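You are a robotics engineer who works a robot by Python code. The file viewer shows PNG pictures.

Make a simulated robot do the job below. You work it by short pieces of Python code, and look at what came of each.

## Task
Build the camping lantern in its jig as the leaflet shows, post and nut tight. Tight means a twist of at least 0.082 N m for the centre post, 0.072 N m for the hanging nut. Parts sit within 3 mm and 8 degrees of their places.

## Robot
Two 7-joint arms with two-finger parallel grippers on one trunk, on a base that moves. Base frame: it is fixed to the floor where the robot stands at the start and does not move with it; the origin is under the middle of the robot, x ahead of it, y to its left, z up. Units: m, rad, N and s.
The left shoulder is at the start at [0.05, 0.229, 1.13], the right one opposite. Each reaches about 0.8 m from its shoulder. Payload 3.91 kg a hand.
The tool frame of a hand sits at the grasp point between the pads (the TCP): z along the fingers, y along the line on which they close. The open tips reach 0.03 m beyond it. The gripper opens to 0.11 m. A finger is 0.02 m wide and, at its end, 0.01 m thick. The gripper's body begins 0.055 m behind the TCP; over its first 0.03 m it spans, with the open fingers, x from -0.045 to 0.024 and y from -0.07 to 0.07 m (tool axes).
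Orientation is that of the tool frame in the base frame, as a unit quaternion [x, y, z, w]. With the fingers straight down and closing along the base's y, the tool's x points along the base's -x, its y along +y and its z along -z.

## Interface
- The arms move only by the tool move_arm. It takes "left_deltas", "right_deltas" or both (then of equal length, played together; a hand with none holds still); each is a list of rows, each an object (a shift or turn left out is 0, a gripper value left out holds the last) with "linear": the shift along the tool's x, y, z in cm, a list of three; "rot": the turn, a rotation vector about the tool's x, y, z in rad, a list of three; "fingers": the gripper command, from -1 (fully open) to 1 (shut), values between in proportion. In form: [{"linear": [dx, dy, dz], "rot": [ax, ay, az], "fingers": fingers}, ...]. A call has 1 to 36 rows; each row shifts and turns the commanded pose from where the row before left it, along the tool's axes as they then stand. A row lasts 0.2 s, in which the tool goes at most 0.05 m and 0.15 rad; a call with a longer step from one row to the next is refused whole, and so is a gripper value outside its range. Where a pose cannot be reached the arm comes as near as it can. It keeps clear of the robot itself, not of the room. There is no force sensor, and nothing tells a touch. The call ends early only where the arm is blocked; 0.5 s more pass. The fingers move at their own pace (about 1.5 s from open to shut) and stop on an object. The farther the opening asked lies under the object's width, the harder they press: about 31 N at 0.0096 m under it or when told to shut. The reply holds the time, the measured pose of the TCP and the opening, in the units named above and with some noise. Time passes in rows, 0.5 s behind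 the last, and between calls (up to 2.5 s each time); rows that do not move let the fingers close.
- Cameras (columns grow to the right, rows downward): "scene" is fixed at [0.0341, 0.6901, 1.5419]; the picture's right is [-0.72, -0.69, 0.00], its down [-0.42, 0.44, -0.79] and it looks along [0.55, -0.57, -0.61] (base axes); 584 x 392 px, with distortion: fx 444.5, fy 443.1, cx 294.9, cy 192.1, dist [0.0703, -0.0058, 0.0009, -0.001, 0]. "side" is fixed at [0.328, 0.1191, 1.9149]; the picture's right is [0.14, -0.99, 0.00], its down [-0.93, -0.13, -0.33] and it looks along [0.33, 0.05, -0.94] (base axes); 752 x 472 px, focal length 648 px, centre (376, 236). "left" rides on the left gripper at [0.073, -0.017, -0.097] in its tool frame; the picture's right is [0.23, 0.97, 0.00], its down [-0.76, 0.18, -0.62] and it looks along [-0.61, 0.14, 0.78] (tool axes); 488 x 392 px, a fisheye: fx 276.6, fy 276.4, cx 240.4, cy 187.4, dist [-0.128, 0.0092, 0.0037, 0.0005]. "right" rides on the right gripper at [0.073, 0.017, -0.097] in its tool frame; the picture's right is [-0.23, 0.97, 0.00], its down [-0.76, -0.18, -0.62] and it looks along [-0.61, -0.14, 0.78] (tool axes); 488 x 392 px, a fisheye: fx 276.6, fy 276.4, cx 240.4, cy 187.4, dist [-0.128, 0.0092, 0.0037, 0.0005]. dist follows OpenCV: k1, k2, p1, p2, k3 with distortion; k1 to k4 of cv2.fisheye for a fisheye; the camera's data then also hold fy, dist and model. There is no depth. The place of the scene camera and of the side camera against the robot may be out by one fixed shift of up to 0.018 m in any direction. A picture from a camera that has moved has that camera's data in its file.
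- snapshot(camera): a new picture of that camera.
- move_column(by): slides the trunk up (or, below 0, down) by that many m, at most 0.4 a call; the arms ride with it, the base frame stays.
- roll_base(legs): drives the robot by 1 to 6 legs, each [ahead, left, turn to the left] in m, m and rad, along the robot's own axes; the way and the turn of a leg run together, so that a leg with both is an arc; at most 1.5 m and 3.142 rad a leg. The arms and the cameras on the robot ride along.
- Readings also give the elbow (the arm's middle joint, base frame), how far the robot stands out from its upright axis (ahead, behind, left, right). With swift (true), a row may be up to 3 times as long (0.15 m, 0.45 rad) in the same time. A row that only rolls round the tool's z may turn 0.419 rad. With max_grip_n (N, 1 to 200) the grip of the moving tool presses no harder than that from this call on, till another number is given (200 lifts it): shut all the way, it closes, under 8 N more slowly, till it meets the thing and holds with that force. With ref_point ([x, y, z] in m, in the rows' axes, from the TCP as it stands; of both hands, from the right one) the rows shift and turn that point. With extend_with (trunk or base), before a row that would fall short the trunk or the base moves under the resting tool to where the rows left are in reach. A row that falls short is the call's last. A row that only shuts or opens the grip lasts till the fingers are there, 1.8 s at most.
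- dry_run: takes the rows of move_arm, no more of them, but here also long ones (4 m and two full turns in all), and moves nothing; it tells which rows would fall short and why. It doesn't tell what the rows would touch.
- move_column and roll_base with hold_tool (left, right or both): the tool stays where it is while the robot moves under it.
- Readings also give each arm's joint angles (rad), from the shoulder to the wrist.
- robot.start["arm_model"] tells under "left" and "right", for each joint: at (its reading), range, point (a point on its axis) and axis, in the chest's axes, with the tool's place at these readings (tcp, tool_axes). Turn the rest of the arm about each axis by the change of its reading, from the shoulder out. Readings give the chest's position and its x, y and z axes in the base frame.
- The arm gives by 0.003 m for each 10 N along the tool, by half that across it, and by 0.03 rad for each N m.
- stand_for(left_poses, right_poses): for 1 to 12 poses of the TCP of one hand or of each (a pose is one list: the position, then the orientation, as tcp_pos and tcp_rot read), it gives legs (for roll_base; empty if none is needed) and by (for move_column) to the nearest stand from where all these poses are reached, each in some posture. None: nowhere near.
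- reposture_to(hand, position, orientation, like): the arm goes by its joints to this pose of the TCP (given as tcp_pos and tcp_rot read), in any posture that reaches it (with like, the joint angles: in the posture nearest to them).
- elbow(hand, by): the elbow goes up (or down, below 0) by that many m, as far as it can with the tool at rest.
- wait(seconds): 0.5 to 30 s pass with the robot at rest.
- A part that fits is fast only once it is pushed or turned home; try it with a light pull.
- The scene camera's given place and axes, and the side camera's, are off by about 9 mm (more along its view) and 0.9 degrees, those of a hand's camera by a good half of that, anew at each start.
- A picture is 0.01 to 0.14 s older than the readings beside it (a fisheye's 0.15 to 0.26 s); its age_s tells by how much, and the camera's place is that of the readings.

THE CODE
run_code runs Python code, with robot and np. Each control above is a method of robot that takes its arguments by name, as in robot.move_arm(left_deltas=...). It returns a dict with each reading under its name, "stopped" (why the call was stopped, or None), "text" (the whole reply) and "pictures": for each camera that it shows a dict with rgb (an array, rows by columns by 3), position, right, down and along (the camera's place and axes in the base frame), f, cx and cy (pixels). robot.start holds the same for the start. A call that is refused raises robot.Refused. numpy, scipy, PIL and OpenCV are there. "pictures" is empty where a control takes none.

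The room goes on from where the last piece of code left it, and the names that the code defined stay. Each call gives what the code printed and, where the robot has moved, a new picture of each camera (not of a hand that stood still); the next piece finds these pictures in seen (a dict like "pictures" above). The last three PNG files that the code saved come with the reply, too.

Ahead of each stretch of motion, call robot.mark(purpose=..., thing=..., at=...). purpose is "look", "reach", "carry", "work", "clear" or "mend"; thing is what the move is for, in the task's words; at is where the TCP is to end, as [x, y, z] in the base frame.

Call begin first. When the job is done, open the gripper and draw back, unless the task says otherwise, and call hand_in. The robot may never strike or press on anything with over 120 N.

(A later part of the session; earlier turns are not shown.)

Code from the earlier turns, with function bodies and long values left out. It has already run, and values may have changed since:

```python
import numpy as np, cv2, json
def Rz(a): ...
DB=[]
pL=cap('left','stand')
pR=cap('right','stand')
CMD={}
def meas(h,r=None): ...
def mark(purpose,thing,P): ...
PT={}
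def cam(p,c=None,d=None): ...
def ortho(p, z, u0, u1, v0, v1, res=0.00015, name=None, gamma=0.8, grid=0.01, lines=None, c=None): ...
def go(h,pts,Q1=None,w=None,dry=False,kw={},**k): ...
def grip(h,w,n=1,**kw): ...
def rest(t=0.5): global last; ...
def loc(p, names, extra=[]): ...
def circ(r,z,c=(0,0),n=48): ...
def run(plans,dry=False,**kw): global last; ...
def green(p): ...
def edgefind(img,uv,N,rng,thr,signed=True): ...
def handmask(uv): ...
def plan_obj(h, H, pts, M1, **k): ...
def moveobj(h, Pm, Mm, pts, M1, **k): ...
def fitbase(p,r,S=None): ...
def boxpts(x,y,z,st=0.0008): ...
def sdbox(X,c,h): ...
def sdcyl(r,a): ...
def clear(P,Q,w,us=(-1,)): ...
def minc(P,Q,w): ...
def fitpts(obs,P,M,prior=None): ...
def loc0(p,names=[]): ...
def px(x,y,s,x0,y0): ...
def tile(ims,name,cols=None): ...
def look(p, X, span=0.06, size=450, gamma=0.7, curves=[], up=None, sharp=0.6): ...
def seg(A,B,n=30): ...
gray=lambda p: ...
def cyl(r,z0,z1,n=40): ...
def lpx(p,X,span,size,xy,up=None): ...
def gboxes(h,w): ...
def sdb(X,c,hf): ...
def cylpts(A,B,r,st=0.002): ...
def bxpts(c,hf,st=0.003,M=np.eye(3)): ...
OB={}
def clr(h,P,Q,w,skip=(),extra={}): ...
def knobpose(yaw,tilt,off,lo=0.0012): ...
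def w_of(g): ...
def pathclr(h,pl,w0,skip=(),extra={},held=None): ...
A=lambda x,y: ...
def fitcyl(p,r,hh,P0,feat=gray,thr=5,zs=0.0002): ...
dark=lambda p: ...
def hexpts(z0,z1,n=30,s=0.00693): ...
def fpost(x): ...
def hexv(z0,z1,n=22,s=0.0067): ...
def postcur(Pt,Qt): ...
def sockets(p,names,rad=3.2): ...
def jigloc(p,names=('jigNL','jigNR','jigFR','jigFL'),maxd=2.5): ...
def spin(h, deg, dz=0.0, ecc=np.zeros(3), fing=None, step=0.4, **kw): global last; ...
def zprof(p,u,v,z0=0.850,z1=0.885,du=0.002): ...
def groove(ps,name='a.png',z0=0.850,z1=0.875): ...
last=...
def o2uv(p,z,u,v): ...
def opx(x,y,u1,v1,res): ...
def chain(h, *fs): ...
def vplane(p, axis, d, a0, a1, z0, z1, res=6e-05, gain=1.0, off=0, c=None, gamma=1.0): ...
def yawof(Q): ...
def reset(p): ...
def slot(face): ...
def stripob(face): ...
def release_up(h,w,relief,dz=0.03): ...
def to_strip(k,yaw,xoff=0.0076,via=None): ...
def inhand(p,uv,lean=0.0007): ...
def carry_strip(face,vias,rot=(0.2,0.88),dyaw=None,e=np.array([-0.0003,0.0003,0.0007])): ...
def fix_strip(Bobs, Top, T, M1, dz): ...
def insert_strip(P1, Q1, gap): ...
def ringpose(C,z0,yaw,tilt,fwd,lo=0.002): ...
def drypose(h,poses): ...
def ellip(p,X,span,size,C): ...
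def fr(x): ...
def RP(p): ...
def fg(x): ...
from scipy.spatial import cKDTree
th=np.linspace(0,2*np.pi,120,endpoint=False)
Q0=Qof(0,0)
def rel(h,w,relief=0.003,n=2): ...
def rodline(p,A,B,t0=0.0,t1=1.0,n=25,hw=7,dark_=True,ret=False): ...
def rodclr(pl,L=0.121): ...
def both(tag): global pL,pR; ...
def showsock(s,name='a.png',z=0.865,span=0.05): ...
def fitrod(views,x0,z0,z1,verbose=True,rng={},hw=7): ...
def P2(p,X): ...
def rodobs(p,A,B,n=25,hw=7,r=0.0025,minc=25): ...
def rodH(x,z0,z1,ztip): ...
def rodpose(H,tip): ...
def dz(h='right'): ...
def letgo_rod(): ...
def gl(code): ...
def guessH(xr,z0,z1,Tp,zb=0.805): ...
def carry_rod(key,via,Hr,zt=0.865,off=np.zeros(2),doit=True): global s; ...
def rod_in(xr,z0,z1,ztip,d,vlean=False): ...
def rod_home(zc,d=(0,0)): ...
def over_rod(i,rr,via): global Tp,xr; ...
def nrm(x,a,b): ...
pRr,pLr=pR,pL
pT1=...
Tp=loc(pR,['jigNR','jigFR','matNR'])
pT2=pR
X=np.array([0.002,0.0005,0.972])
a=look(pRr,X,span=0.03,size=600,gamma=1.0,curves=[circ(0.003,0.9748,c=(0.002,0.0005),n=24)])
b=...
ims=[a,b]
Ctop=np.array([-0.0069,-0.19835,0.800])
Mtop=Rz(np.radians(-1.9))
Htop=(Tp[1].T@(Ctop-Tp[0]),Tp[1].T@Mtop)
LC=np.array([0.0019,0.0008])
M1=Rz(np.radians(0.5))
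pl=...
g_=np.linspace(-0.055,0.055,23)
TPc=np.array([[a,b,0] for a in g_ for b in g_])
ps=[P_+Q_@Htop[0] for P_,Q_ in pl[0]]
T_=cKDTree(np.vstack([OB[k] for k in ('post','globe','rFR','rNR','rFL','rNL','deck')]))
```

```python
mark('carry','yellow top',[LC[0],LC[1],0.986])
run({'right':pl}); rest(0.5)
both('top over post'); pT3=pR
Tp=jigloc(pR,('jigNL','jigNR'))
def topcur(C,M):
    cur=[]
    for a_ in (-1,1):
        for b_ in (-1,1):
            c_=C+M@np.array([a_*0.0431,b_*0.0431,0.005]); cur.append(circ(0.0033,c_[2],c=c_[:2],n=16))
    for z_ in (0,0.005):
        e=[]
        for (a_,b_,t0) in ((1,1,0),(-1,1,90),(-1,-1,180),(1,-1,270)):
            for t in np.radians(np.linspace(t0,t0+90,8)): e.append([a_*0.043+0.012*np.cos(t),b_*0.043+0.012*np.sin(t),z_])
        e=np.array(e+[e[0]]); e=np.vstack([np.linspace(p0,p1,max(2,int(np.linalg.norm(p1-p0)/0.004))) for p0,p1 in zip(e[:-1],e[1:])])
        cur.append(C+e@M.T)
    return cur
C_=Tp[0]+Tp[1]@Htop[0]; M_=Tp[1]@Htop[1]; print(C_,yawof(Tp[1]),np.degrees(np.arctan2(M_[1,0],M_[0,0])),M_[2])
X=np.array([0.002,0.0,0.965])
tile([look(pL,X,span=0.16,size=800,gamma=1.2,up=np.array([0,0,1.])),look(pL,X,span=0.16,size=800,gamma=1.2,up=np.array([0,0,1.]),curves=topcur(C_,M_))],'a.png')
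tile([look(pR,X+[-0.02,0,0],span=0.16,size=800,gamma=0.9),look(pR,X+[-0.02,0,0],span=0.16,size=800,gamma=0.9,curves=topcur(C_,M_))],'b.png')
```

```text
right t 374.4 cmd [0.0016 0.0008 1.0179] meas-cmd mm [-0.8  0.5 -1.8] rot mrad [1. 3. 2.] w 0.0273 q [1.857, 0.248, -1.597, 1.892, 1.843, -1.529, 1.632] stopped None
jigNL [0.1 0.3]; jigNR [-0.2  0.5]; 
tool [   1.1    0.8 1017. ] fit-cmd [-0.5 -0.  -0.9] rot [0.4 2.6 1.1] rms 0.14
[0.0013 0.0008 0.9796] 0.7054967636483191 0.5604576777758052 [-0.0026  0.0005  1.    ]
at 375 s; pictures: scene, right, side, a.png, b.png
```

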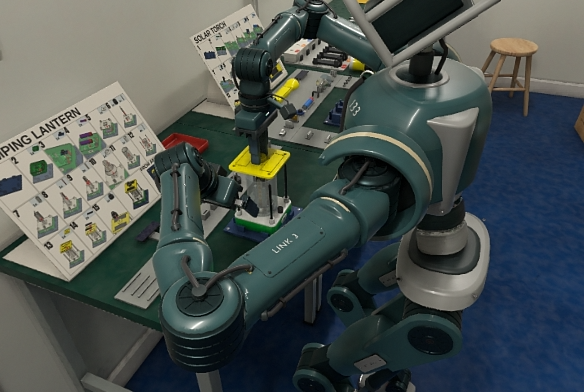

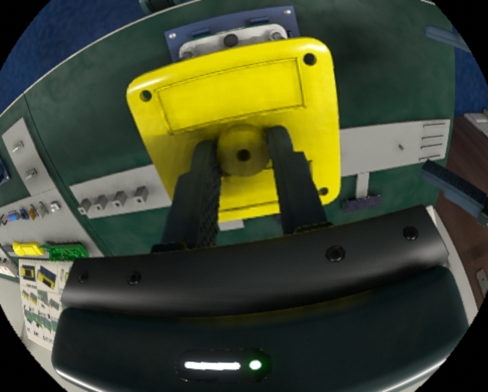

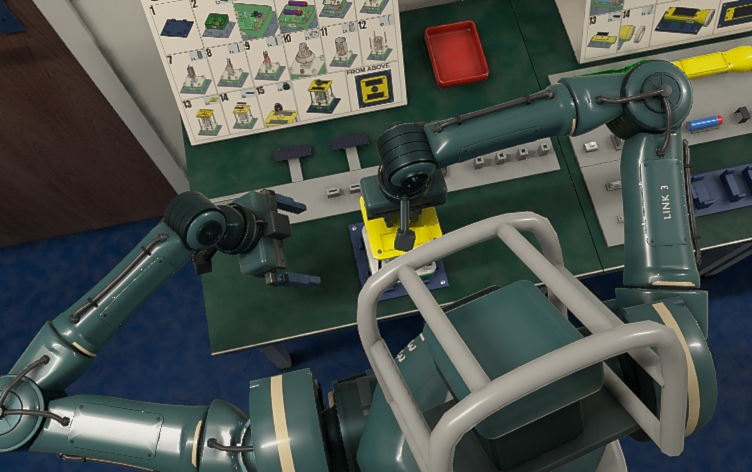

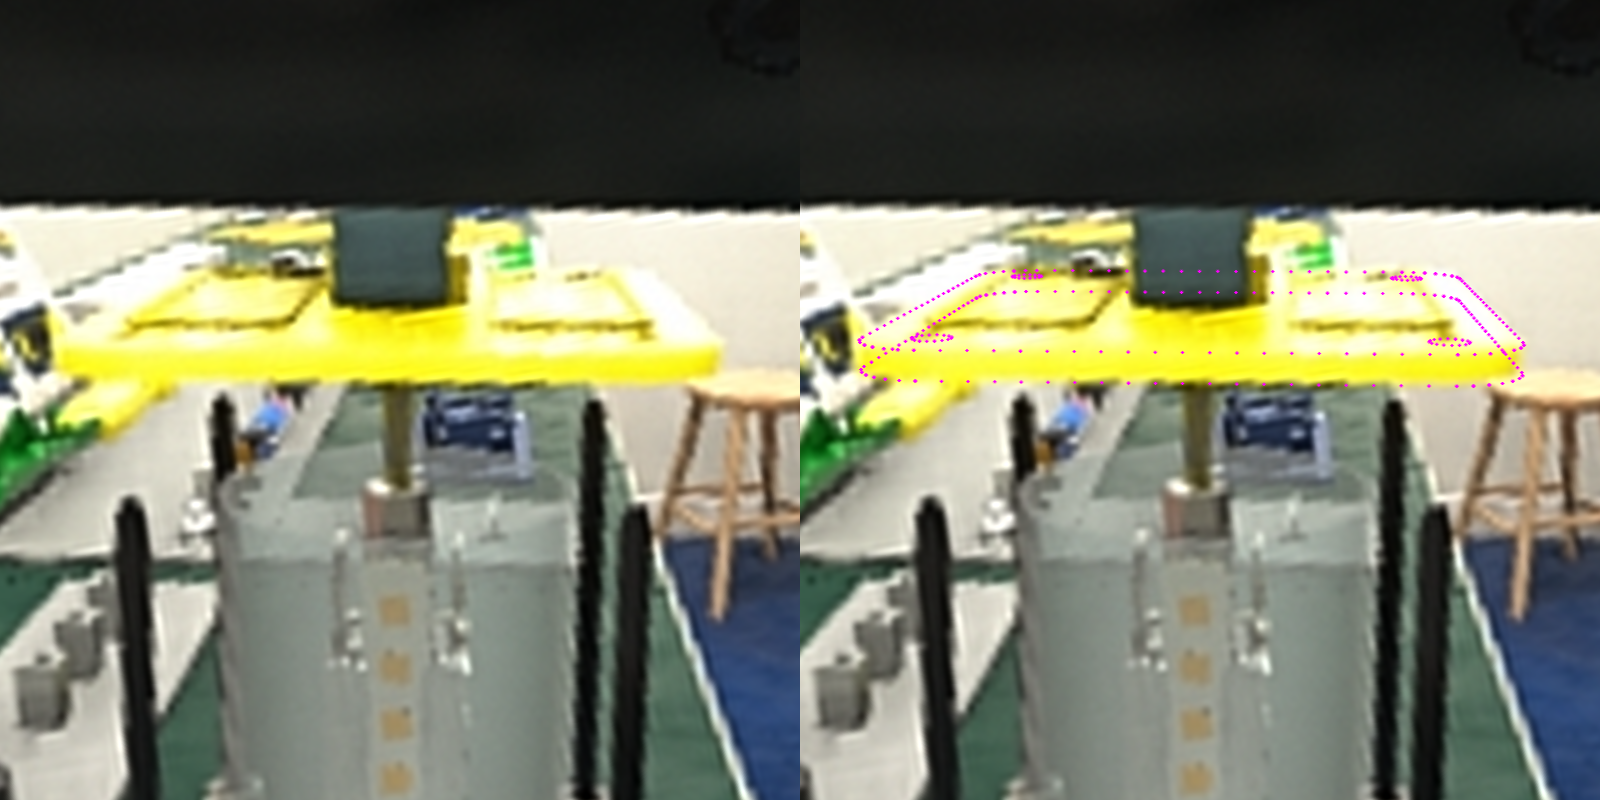

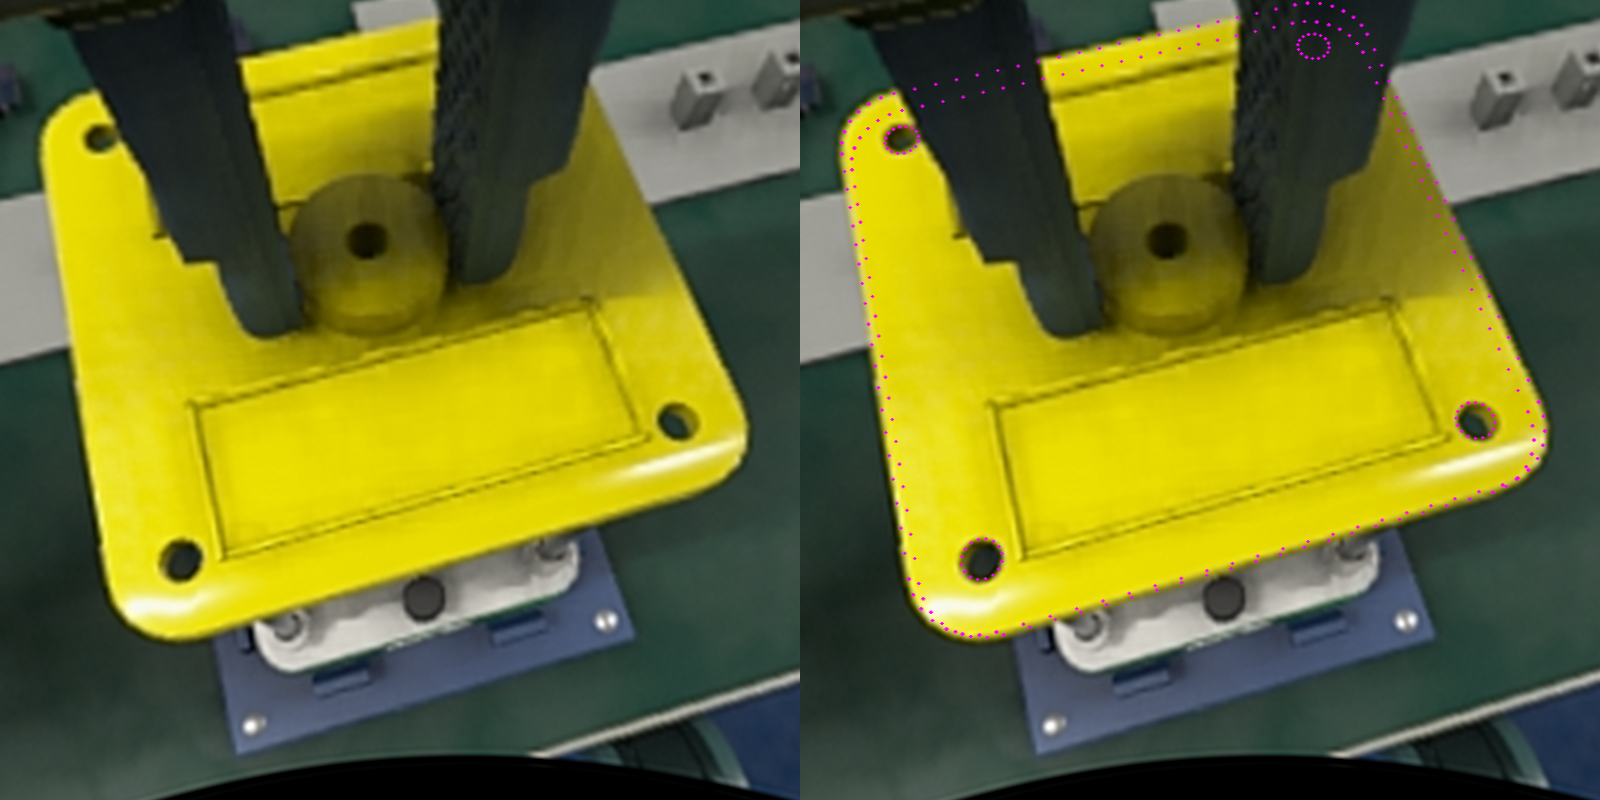

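```python
tile([ortho(pR,0.858,-0.062,-0.03,-0.06,0.06,res=0.0001,name=None,gamma=1.2,grid=0.005)],'a.png')
P,Q=CMD['right']; b0=dz()
print(b0)
```

```text
-1.6848532794424553
at 375 s; pictures: a.png
```

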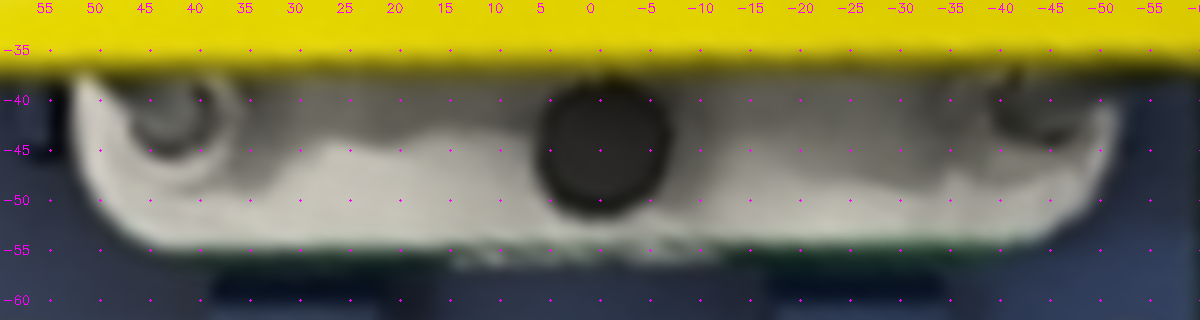

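```python
P1=P+[0.0004,-0.0003,0]
go('right',[P1-[0,0,0.002],P1-[0,0,0.010]],None,v=0.003,v0=0.002,vend=0.003); print('give',dz()-b0)
if dz()-b0<2.5:
    go('right',[P1-[0,0,0.020]],None,v=0.004,v0=0.003,vend=0.003); print('give',dz()-b0)
both('top on stud'); Tp=jigloc(pR,('jigNL','jigNR'))
C_=Tp[0]+Tp[1]@Htop[0]; M_=Tp[1]@Htop[1]; print(C_,np.degrees(np.arctan2(M_[1,0],M_[0,0])),M_[2])
X=np.array([0.002,0.0,0.955])
tile([look(pL,X,span=0.16,size=800,gamma=1.2,up=np.array([0,0,1.])),look(pL,X,span=0.16,size=800,gamma=1.2,up=np.array([0,0,1.]),curves=topcur(C_,M_))],'a.png')
def holes(C,M,p,name):
    ims=[]
    for a_,b_ in ((-1,1),(-1,-1),(1,1),(0,0)):
        c_=C+M@np.array([a_*0.0431,b_*0.0431,0.005 if a_ else 0.0155])
        ims.append(look(p,c_,span=0.016,size=400,gamma=0.55,curves=[circ(0.0033,c_[2],c=c_[:2],n=16)]))
    tile(ims,name,4)
holes(C_,M_,pR,'b.png')
```

```text
right t 376.0 cmd [0.002  0.0005 1.0079] meas-cmd mm [0.3 1.  0.5] rot mrad [0. 1. 3.] w 0.0273 q [1.841, 0.248, -1.611, 1.897, 1.822, -1.515, 1.634] stopped None
give 2.1999999999999797
right t 376.8 cmd [0.002  0.0005 0.9979] meas-cmd mm [-1.   1.5 -0.6] rot mrad [2. 1. 2.] w 0.0273 q [1.824, 0.248, -1.627, 1.908, 1.801, -1.499, 1.642] stopped None
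give 1.0999999999999899
jigNL [0.7 0.3]; jigNR [-1.   0.9]; 
tool [  0.8   1.  997.4] fit-cmd [-1.2  0.4 -0.5] rot [1.4 1.6 0.2] rms 0.53
[0.001 0.001 0.96 ] 0.5116151477512041 [-0.0016  0.0014  1.    ]
at 377 s; pictures: scene, right, side, a.png, b.png
```

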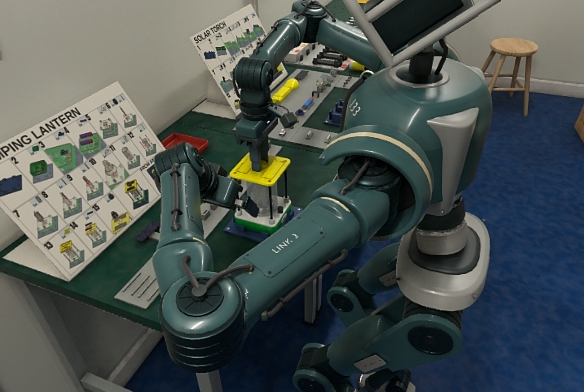

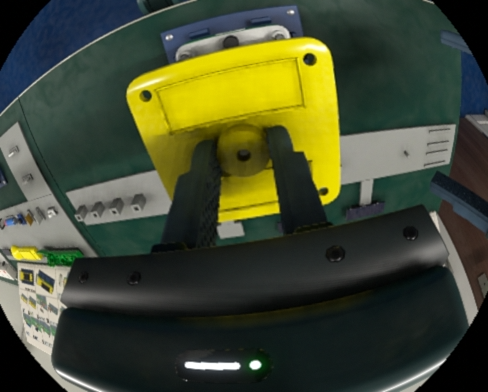

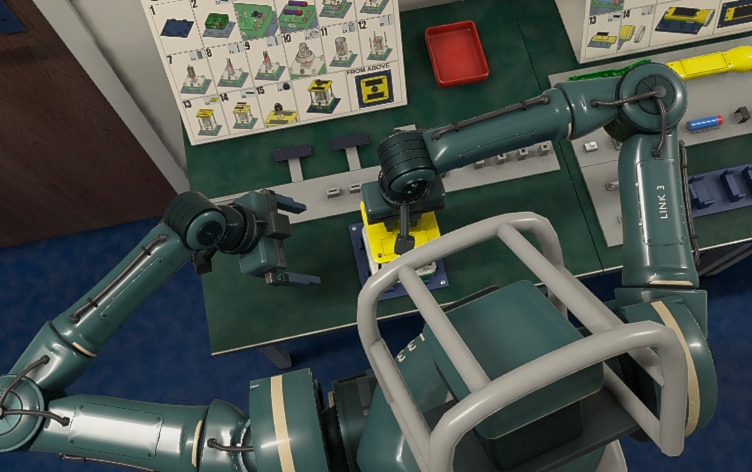

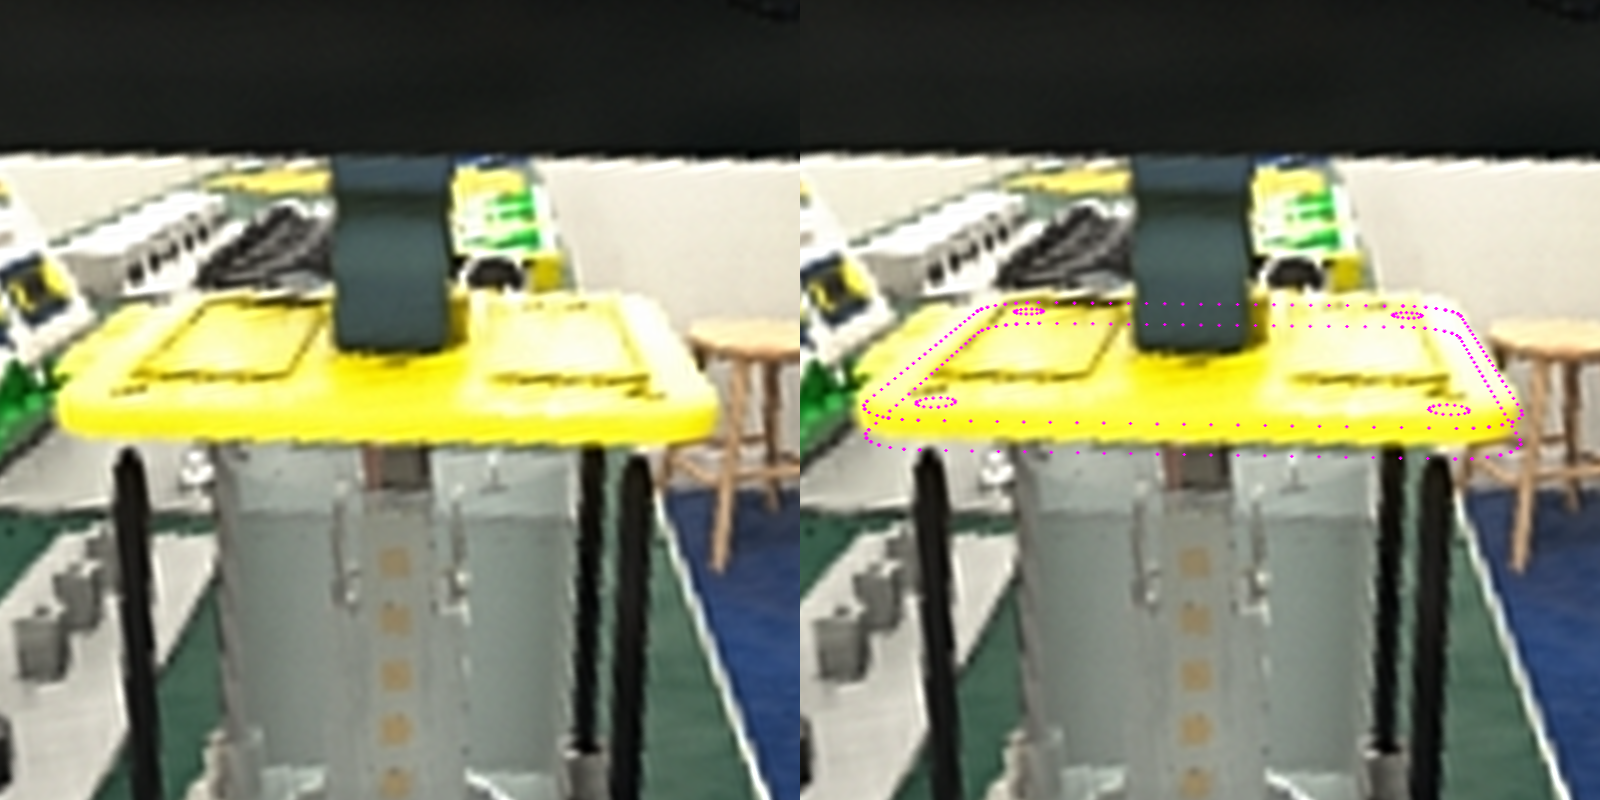

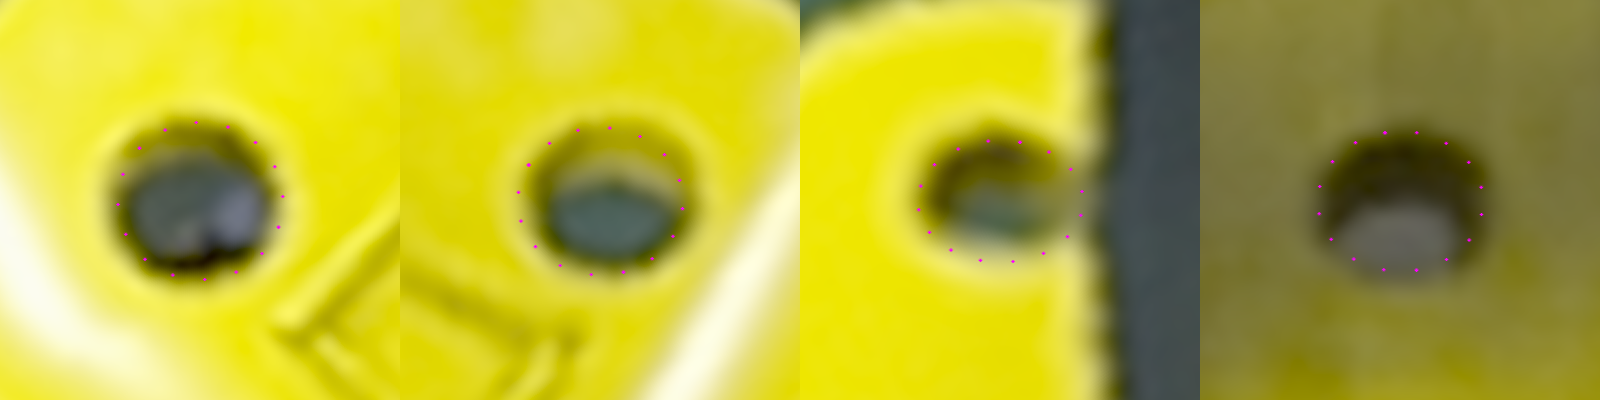

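```python
P,Q=CMD['right']
go('right',[P+[0.0002,-0.0002,-0.0095]],None,v=0.003,v0=0.002,vend=0.003); g1=dz(); print('give',g1)
if g1<2.0:
    go('right',[P+[0.0002,-0.0002,-0.0155]],None,v=0.002,v0=0.002,vend=0.002); print('give',dz())
both('top down'); Tp=jigloc(pR,('jigNL','jigNR'))
C_=Tp[0]+Tp[1]@Htop[0]; M_=Tp[1]@Htop[1]; print(C_,np.degrees(np.arctan2(M_[1,0],M_[0,0])),M_[2])
X=np.array([0.002,0.0,0.95])
tile([look(pL,X,span=0.16,size=800,gamma=1.2,up=np.array([0,0,1.])),look(pL,X,span=0.16,size=800,gamma=1.2,up=np.array([0,0,1.]),curves=topcur(C_,M_))],'a.png')
holes(C_,M_,pR,'b.png')
```

```text
right t 378.1 cmd [0.0022 0.0003 0.9884] meas-cmd mm [-0.7  1.4  1.3] rot mrad [0. 1. 2.] w 0.0273 q [1.808, 0.246, -1.641, 1.908, 1.78, -1.487, 1.642] stopped None
give 1.3151467205575473
right t 378.9 cmd [0.0022 0.0003 0.9824] meas-cmd mm [-0.1  1.5  1.9] rot mrad [ 2. -3.  2.] w 0.0273 q [1.801, 0.246, -1.648, 1.915, 1.768, -1.48, 1.648] stopped None
give 1.9151467205574813
jigNL [0.7 0.4]; jigNR [-1.  1.]; 
tool [  1.7   1.3 983. ] fit-cmd [-0.5  1.   0.6] rot [ 1.8 -2.5  0.8] rms 0.51
[0.0021 0.0013 0.9456] 0.5434907569481062 [0.0025 0.0017 1.    ]
at 379 s; pictures: scene, right, side, a.png, b.png
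```

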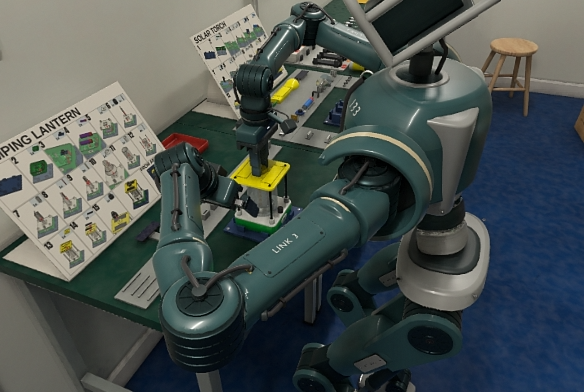

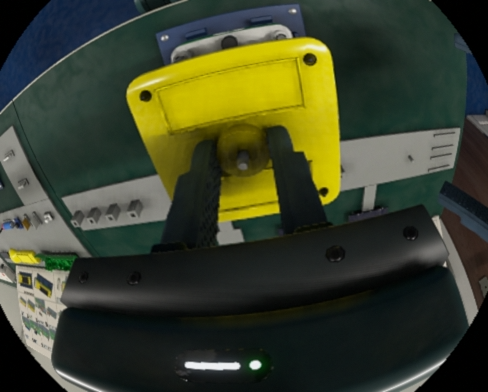

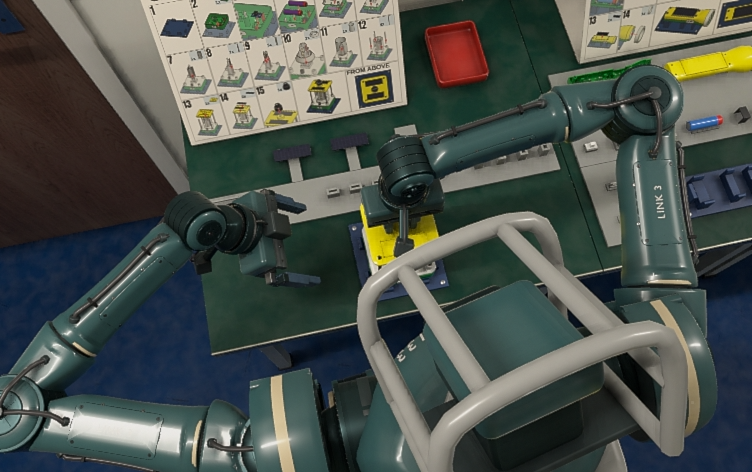

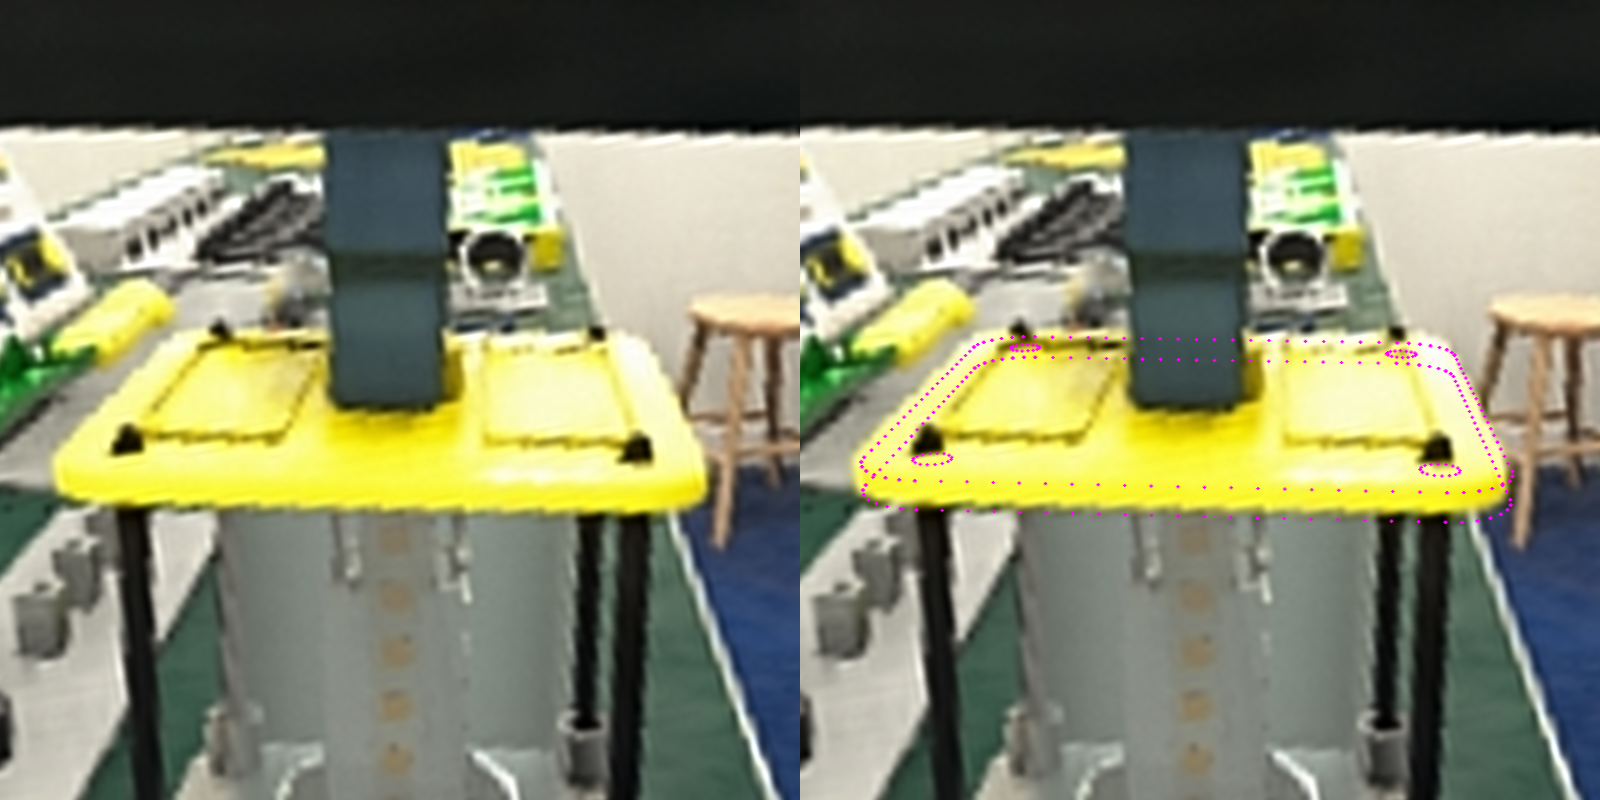

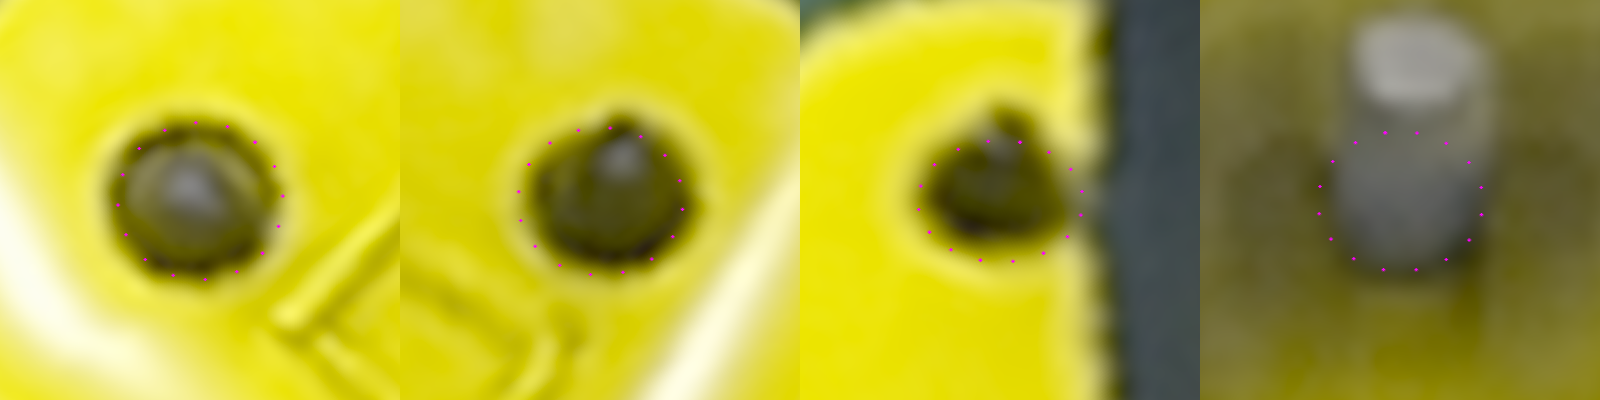

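```python
P,Q=CMD['right']; z0_=meas('right')[0][2]
mark('work','yellow top',P-[0,0,0.0028])
go('right',[P-[0,0,0.0028]],None,v=0.002,v0=0.002,vend=0.002); print('give',dz(),'moved',(meas('right')[0][2]-z0_)*1000)
both('top pressed'); Tp=jigloc(pR,('jigNL','jigNR'))
C_=Tp[0]+Tp[1]@Htop[0]; M_=Tp[1]@Htop[1]; print(C_,np.degrees(np.arctan2(M_[1,0],M_[0,0])),M_[2])
tile([look(pL,X,span=0.16,size=800,gamma=1.2,up=np.array([0,0,1.])),look(pL,X,span=0.16,size=800,gamma=1.2,up=np.array([0,0,1.]),curves=topcur(C_,M_))],'a.png')
holes(C_,M_,pR,'b.png')
```

```text
right t 379.5 cmd [0.0022 0.0003 0.9796] meas-cmd mm [-0.2  1.4  4.7] rot mrad [ 4. -4.  2.] w 0.0273 q [1.801, 0.246, -1.648, 1.915, 1.766, -1.48, 1.648] stopped None
give 4.715146720557506 moved 0.0
jigNL [1.2 0.3]; jigNR [-0.4  0.6]; 
tool [  1.7   1.4 983.8] fit-cmd [-0.5  1.   4.2] rot [ 2.6 -3.5  0.9] rms 0.51
[0.0022 0.0014 0.9464] 0.5515713161462208 [0.0035 0.0025 1.    ]
at 380 s; pictures: scene, side, a.png, b.png
```

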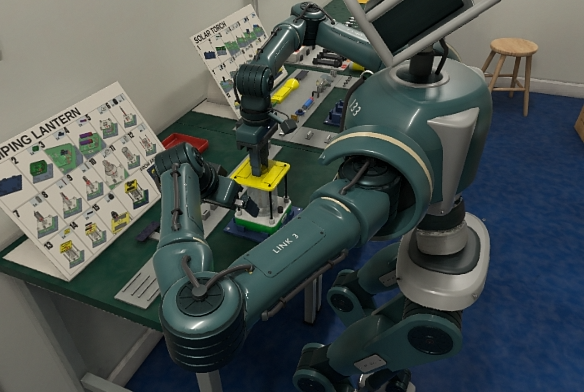

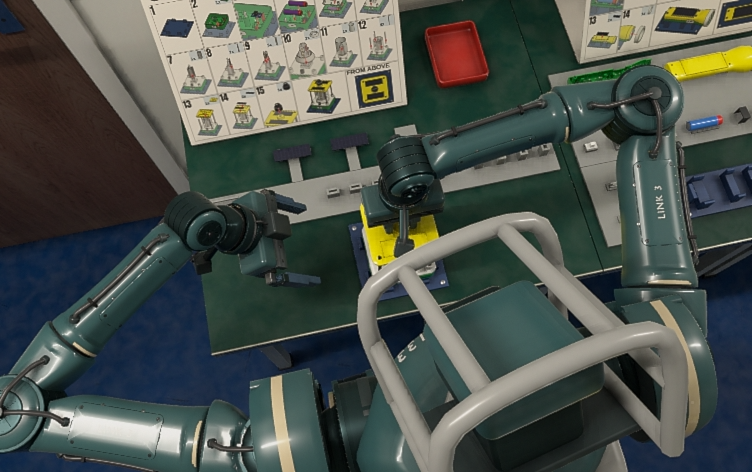

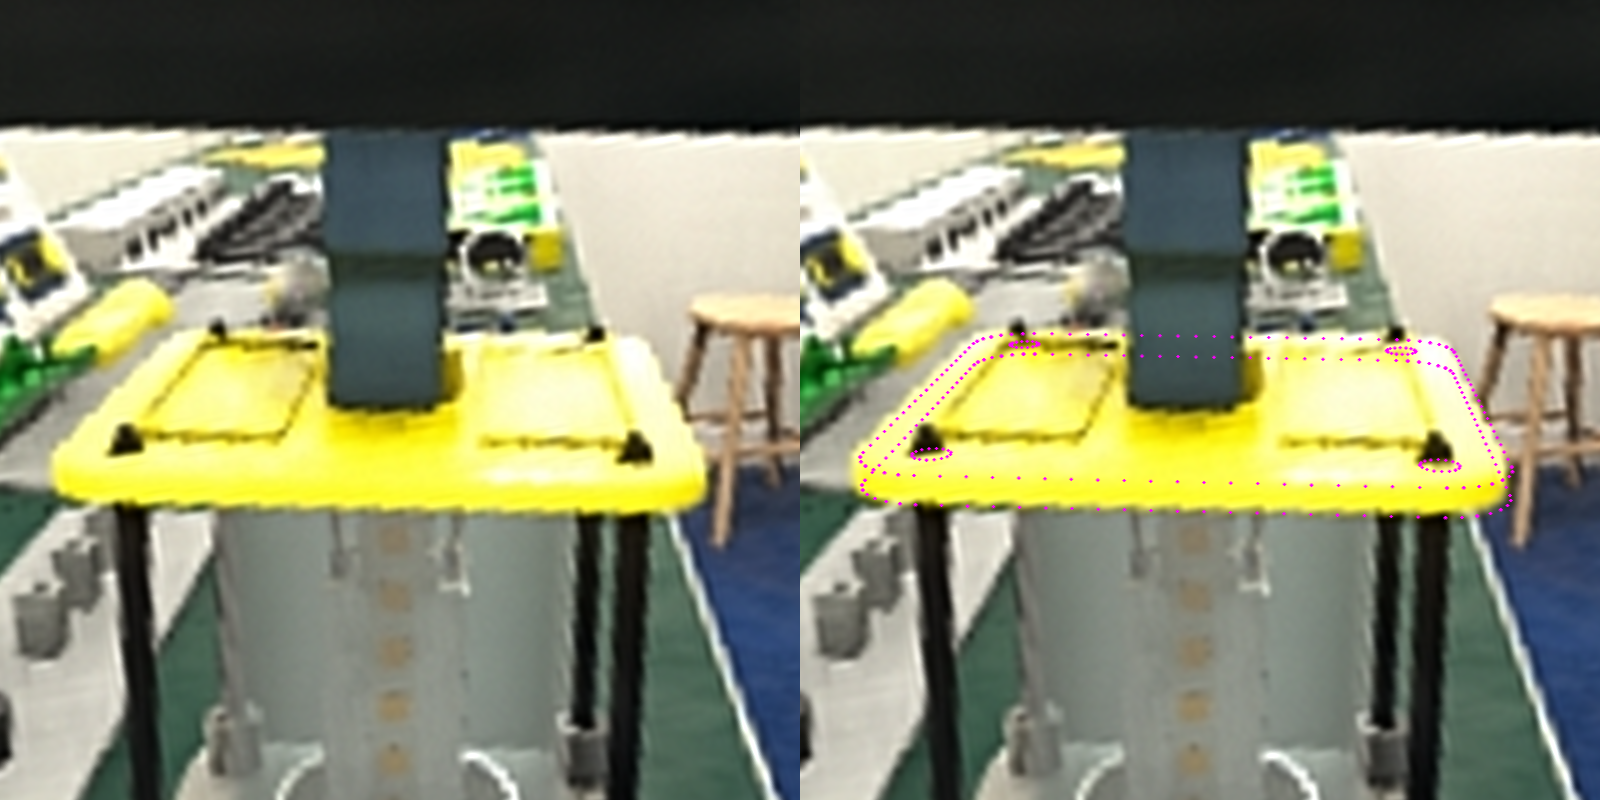

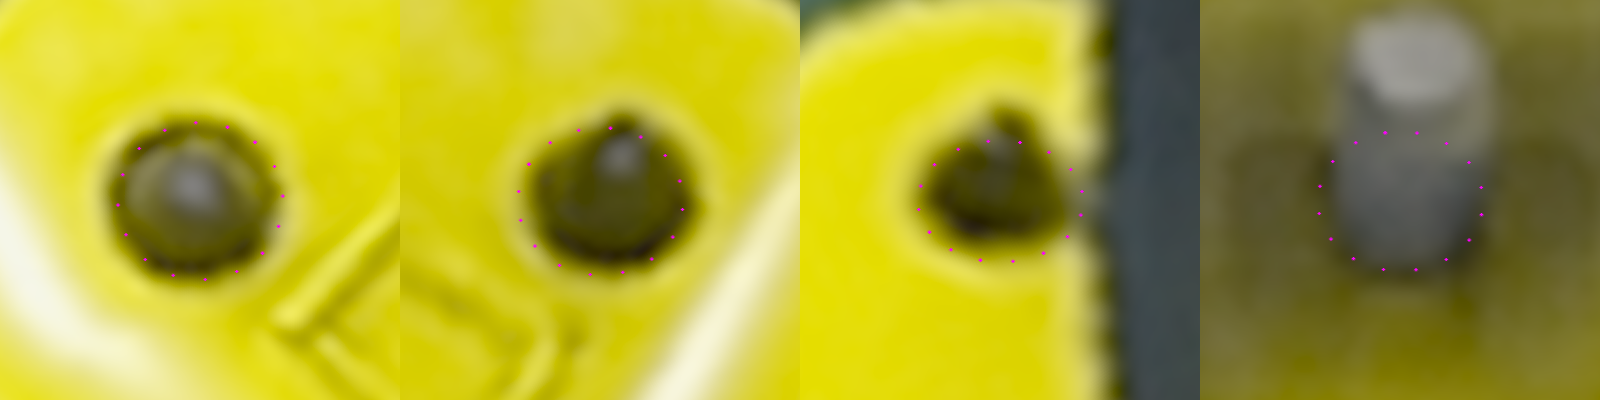

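```python
Xp=np.array([0.238,0.042,0.812]); Xq=np.array([0.238,0.151,0.812])
cand=[]
for i,p in enumerate(DB):
    if p.get('hand') not in ('left','right'): continue
    try: c=cam(p)
    except Exception: continue
    for nm_,X_ in (('p2',Xp),('p1',Xq)):
        d=X_-c['position']; q=P2(c,X_)[0]
        if d@c['along']>0 and 20<q[0]<468 and 10<q[1]<215: cand.append((round(np.linalg.norm(d),3),i,nm_,round(np.degrees(np.arcsin(-d[2]/np.linalg.norm(d)))),np.round(q).tolist()))
cand.sort(); print(cand[:40])
```

```text
[(np.float64(0.174), 16, 'p2', 46, [417.0, 123.0]), (np.float64(0.184), 177, 'p1', 17, [24.0, 87.0]), (np.float64(0.193), 15, 'p2', 51, [401.0, 108.0]), (np.float64(0.201), 124, 'p1', 56, [369.0, 108.0]), (np.float64(0.204), 93, 'p1', 62, [81.0, 116.0]), (np.float64(0.211), 91, 'p1', 60, [85.0, 127.0]), (np.float64(0.215), 82, 'p1', 25, [108.0, 200.0]), (np.float64(0.223), 121, 'p1', 61, [354.0, 91.0]), (np.float64(0.236), 80, 'p1', 30, [119.0, 176.0]), (np.float64(0.248), 95, 'p1', 58, [107.0, 92.0]), (np.float64(0.249), 152, 'p2', 46, [157.0, 201.0]), (np.float64(0.25), 151, 'p2', 46, [157.0, 201.0]), (np.float64(0.251), 80, 'p2', 28, [26.0, 129.0]), (np.float64(0.267), 121, 'p2', 47, [318.0, 195.0]), (np.float64(0.27), 63, 'p2', 32, [467.0, 154.0]), (np.float64(0.274), 95, 'p2', 50, [54.0, 21.0]), (np.float64(0.303), 113, 'p2', 45, [34.0, 19.0]), (np.float64(0.304), 111, 'p2', 45, [35.0, 19.0]), (np.float64(0.305), 107, 'p2', 45, [438.0, 11.0]), (np.float64(0.314), 115, 'p2', 42, [24.0, 72.0]), (np.float64(0.315), 103, 'p2', 44, [29.0, 52.0]), (np.float64(0.317), 109, 'p2', 43, [25.0, 71.0]), (np.float64(0.318), 117, 'p2', 42, [23.0, 87.0]), (np.float64(0.32), 119, 'p2', 42, [25.0, 86.0]), (np.float64(0.321), 14, 'p2', 60, [350.0, 102.0]), (np.float64(0.326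), 134, 'p2', 39, [449.0, 129.0]), (np.float64(0.326), 136, 'p2', 39, [449.0, 131.0]), (np.float64(0.329), 26, 'p2', 25, [464.0, 151.0]), (np.float64(0.33), 24, 'p2', 27, [466.0, 151.0]), (np.float64(0.336), 132, 'p2', 41, [443.0, 119.0]), (np.float64(0.337), 101, 'p2', 41, [440.0, 122.0]), (np.float64(0.341), 148, 'p2', 42, [442.0, 105.0]), (np.float64(0.343), 138, 'p2', 43, [436.0, 118.0]), (np.float64(0.344), 146, 'p2', 43, [441.0, 103.0]), (np.float64(0.345), 198, 'p2', 38, [442.0, 152.0]), (np.float64(0.346), 132, 'p1', 40, [464.0, 48.0]), (np.float64(0.347), 101, 'p1', 40, [463.0, 51.0]), (np.float64(0.348), 155, 'p2', 43, [431.0, 130.0]), (np.float64(0.352), 191, 'p1', 37, [445.0, 86.0]), (np.float64(0.353), 49, 'p2', 24, [430.0, 163.0])]
at 380 s; pictures: none, as the robot has not moved
```

```python
up=np.array([0,0,1.])
tile([look(DB[16],Xp,span=0.09,size=750,gamma=0.6,up=up),look(DB[177],Xq,span=0.09,size=750,gamma=0.6,up=up),look(DB[82],Xq,span=0.09,size=750,gamma=0.6,up=up),look(DB[124],Xq,span=0.09,size=750,gamma=0.6,up=up)],'a.png',2)
```

```text
at 380 s; pictures: a.png
```

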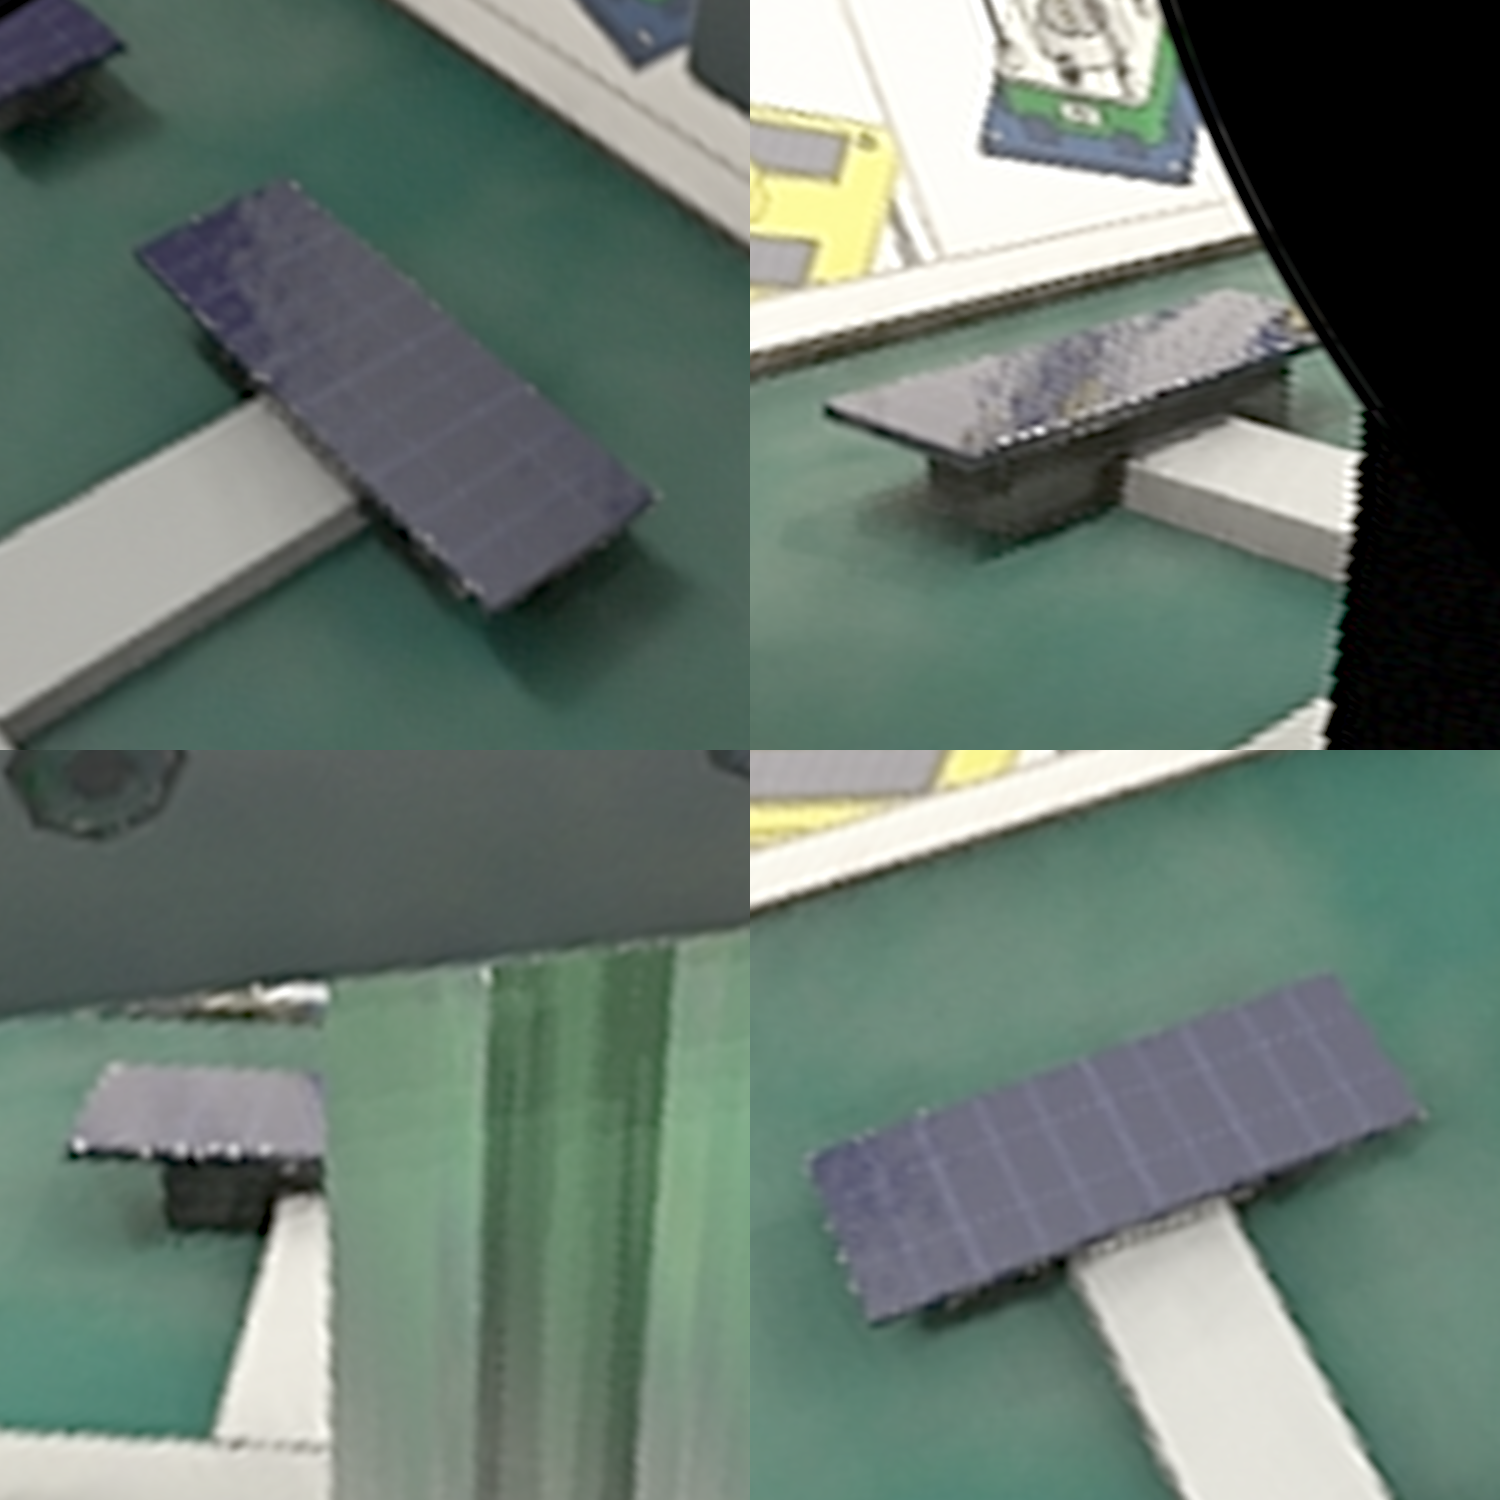

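```python
pTp=pR
tile([ortho(pT2,0.8055,-0.058,-0.018,-0.242,-0.152,res=0.00006,name=None,gamma=2.2,grid=0.005),ortho(pT1,0.8055,-0.058,-0.018,-0.242,-0.152,res=0.00006,name=None,gamma=2.2,grid=0.005)],'a.png',1)
Pl,Ql=CMD['left']
pts=[[x,y,z] for x in np.linspace(-0.045,0.10,12) for y in np.linspace(-0.075,0.075,13) for z in np.linspace(-0.18,-0.055,10)]
pts+=[[x,y,z] for x in (-0.012,0.012) for y in (-0.075,-0.055,0.055,0.075) for z in np.linspace(-0.055,0.03,10)]
OB['lefthand']=Pl+np.array(pts)@Ql.T
LC=np.array([0.0022,0.0010])
g_=np.linspace(-0.055,0.055,45); OB['top']=np.array([[LC[0]+a,LC[1]+b,0.9523] for a in g_ for b in g_])
OB['boss']=np.array([[LC[0]+r*np.cos(t),LC[1]+r*np.sin(t),z] for t in th[::3] for r,z in ((0.014,0.955),(0.014,0.959),(0.014,0.9627),(0.008,0.9627))])
PC={1:np.mean([PT['p1'+k] for k in ('FL','FR','NL','NR')],0),2:np.mean([PT['p2'+k] for k in ('FL','FR','NL','NR')],0)}; print(PC)
drypose('right',[(np.array([0.241,0.151,0.842]),Q0),(np.array([0.235,0.042,0.842]),Q0)])
print(last["right joints allow a turn about the tool's z of"])
```

```text
{1: array([0.2379, 0.1511, 0.8141]), 2: array([0.2382, 0.0419, 0.8142])}
[1.396, -4.538]
at 380 s; pictures: scene, side, a.png
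```

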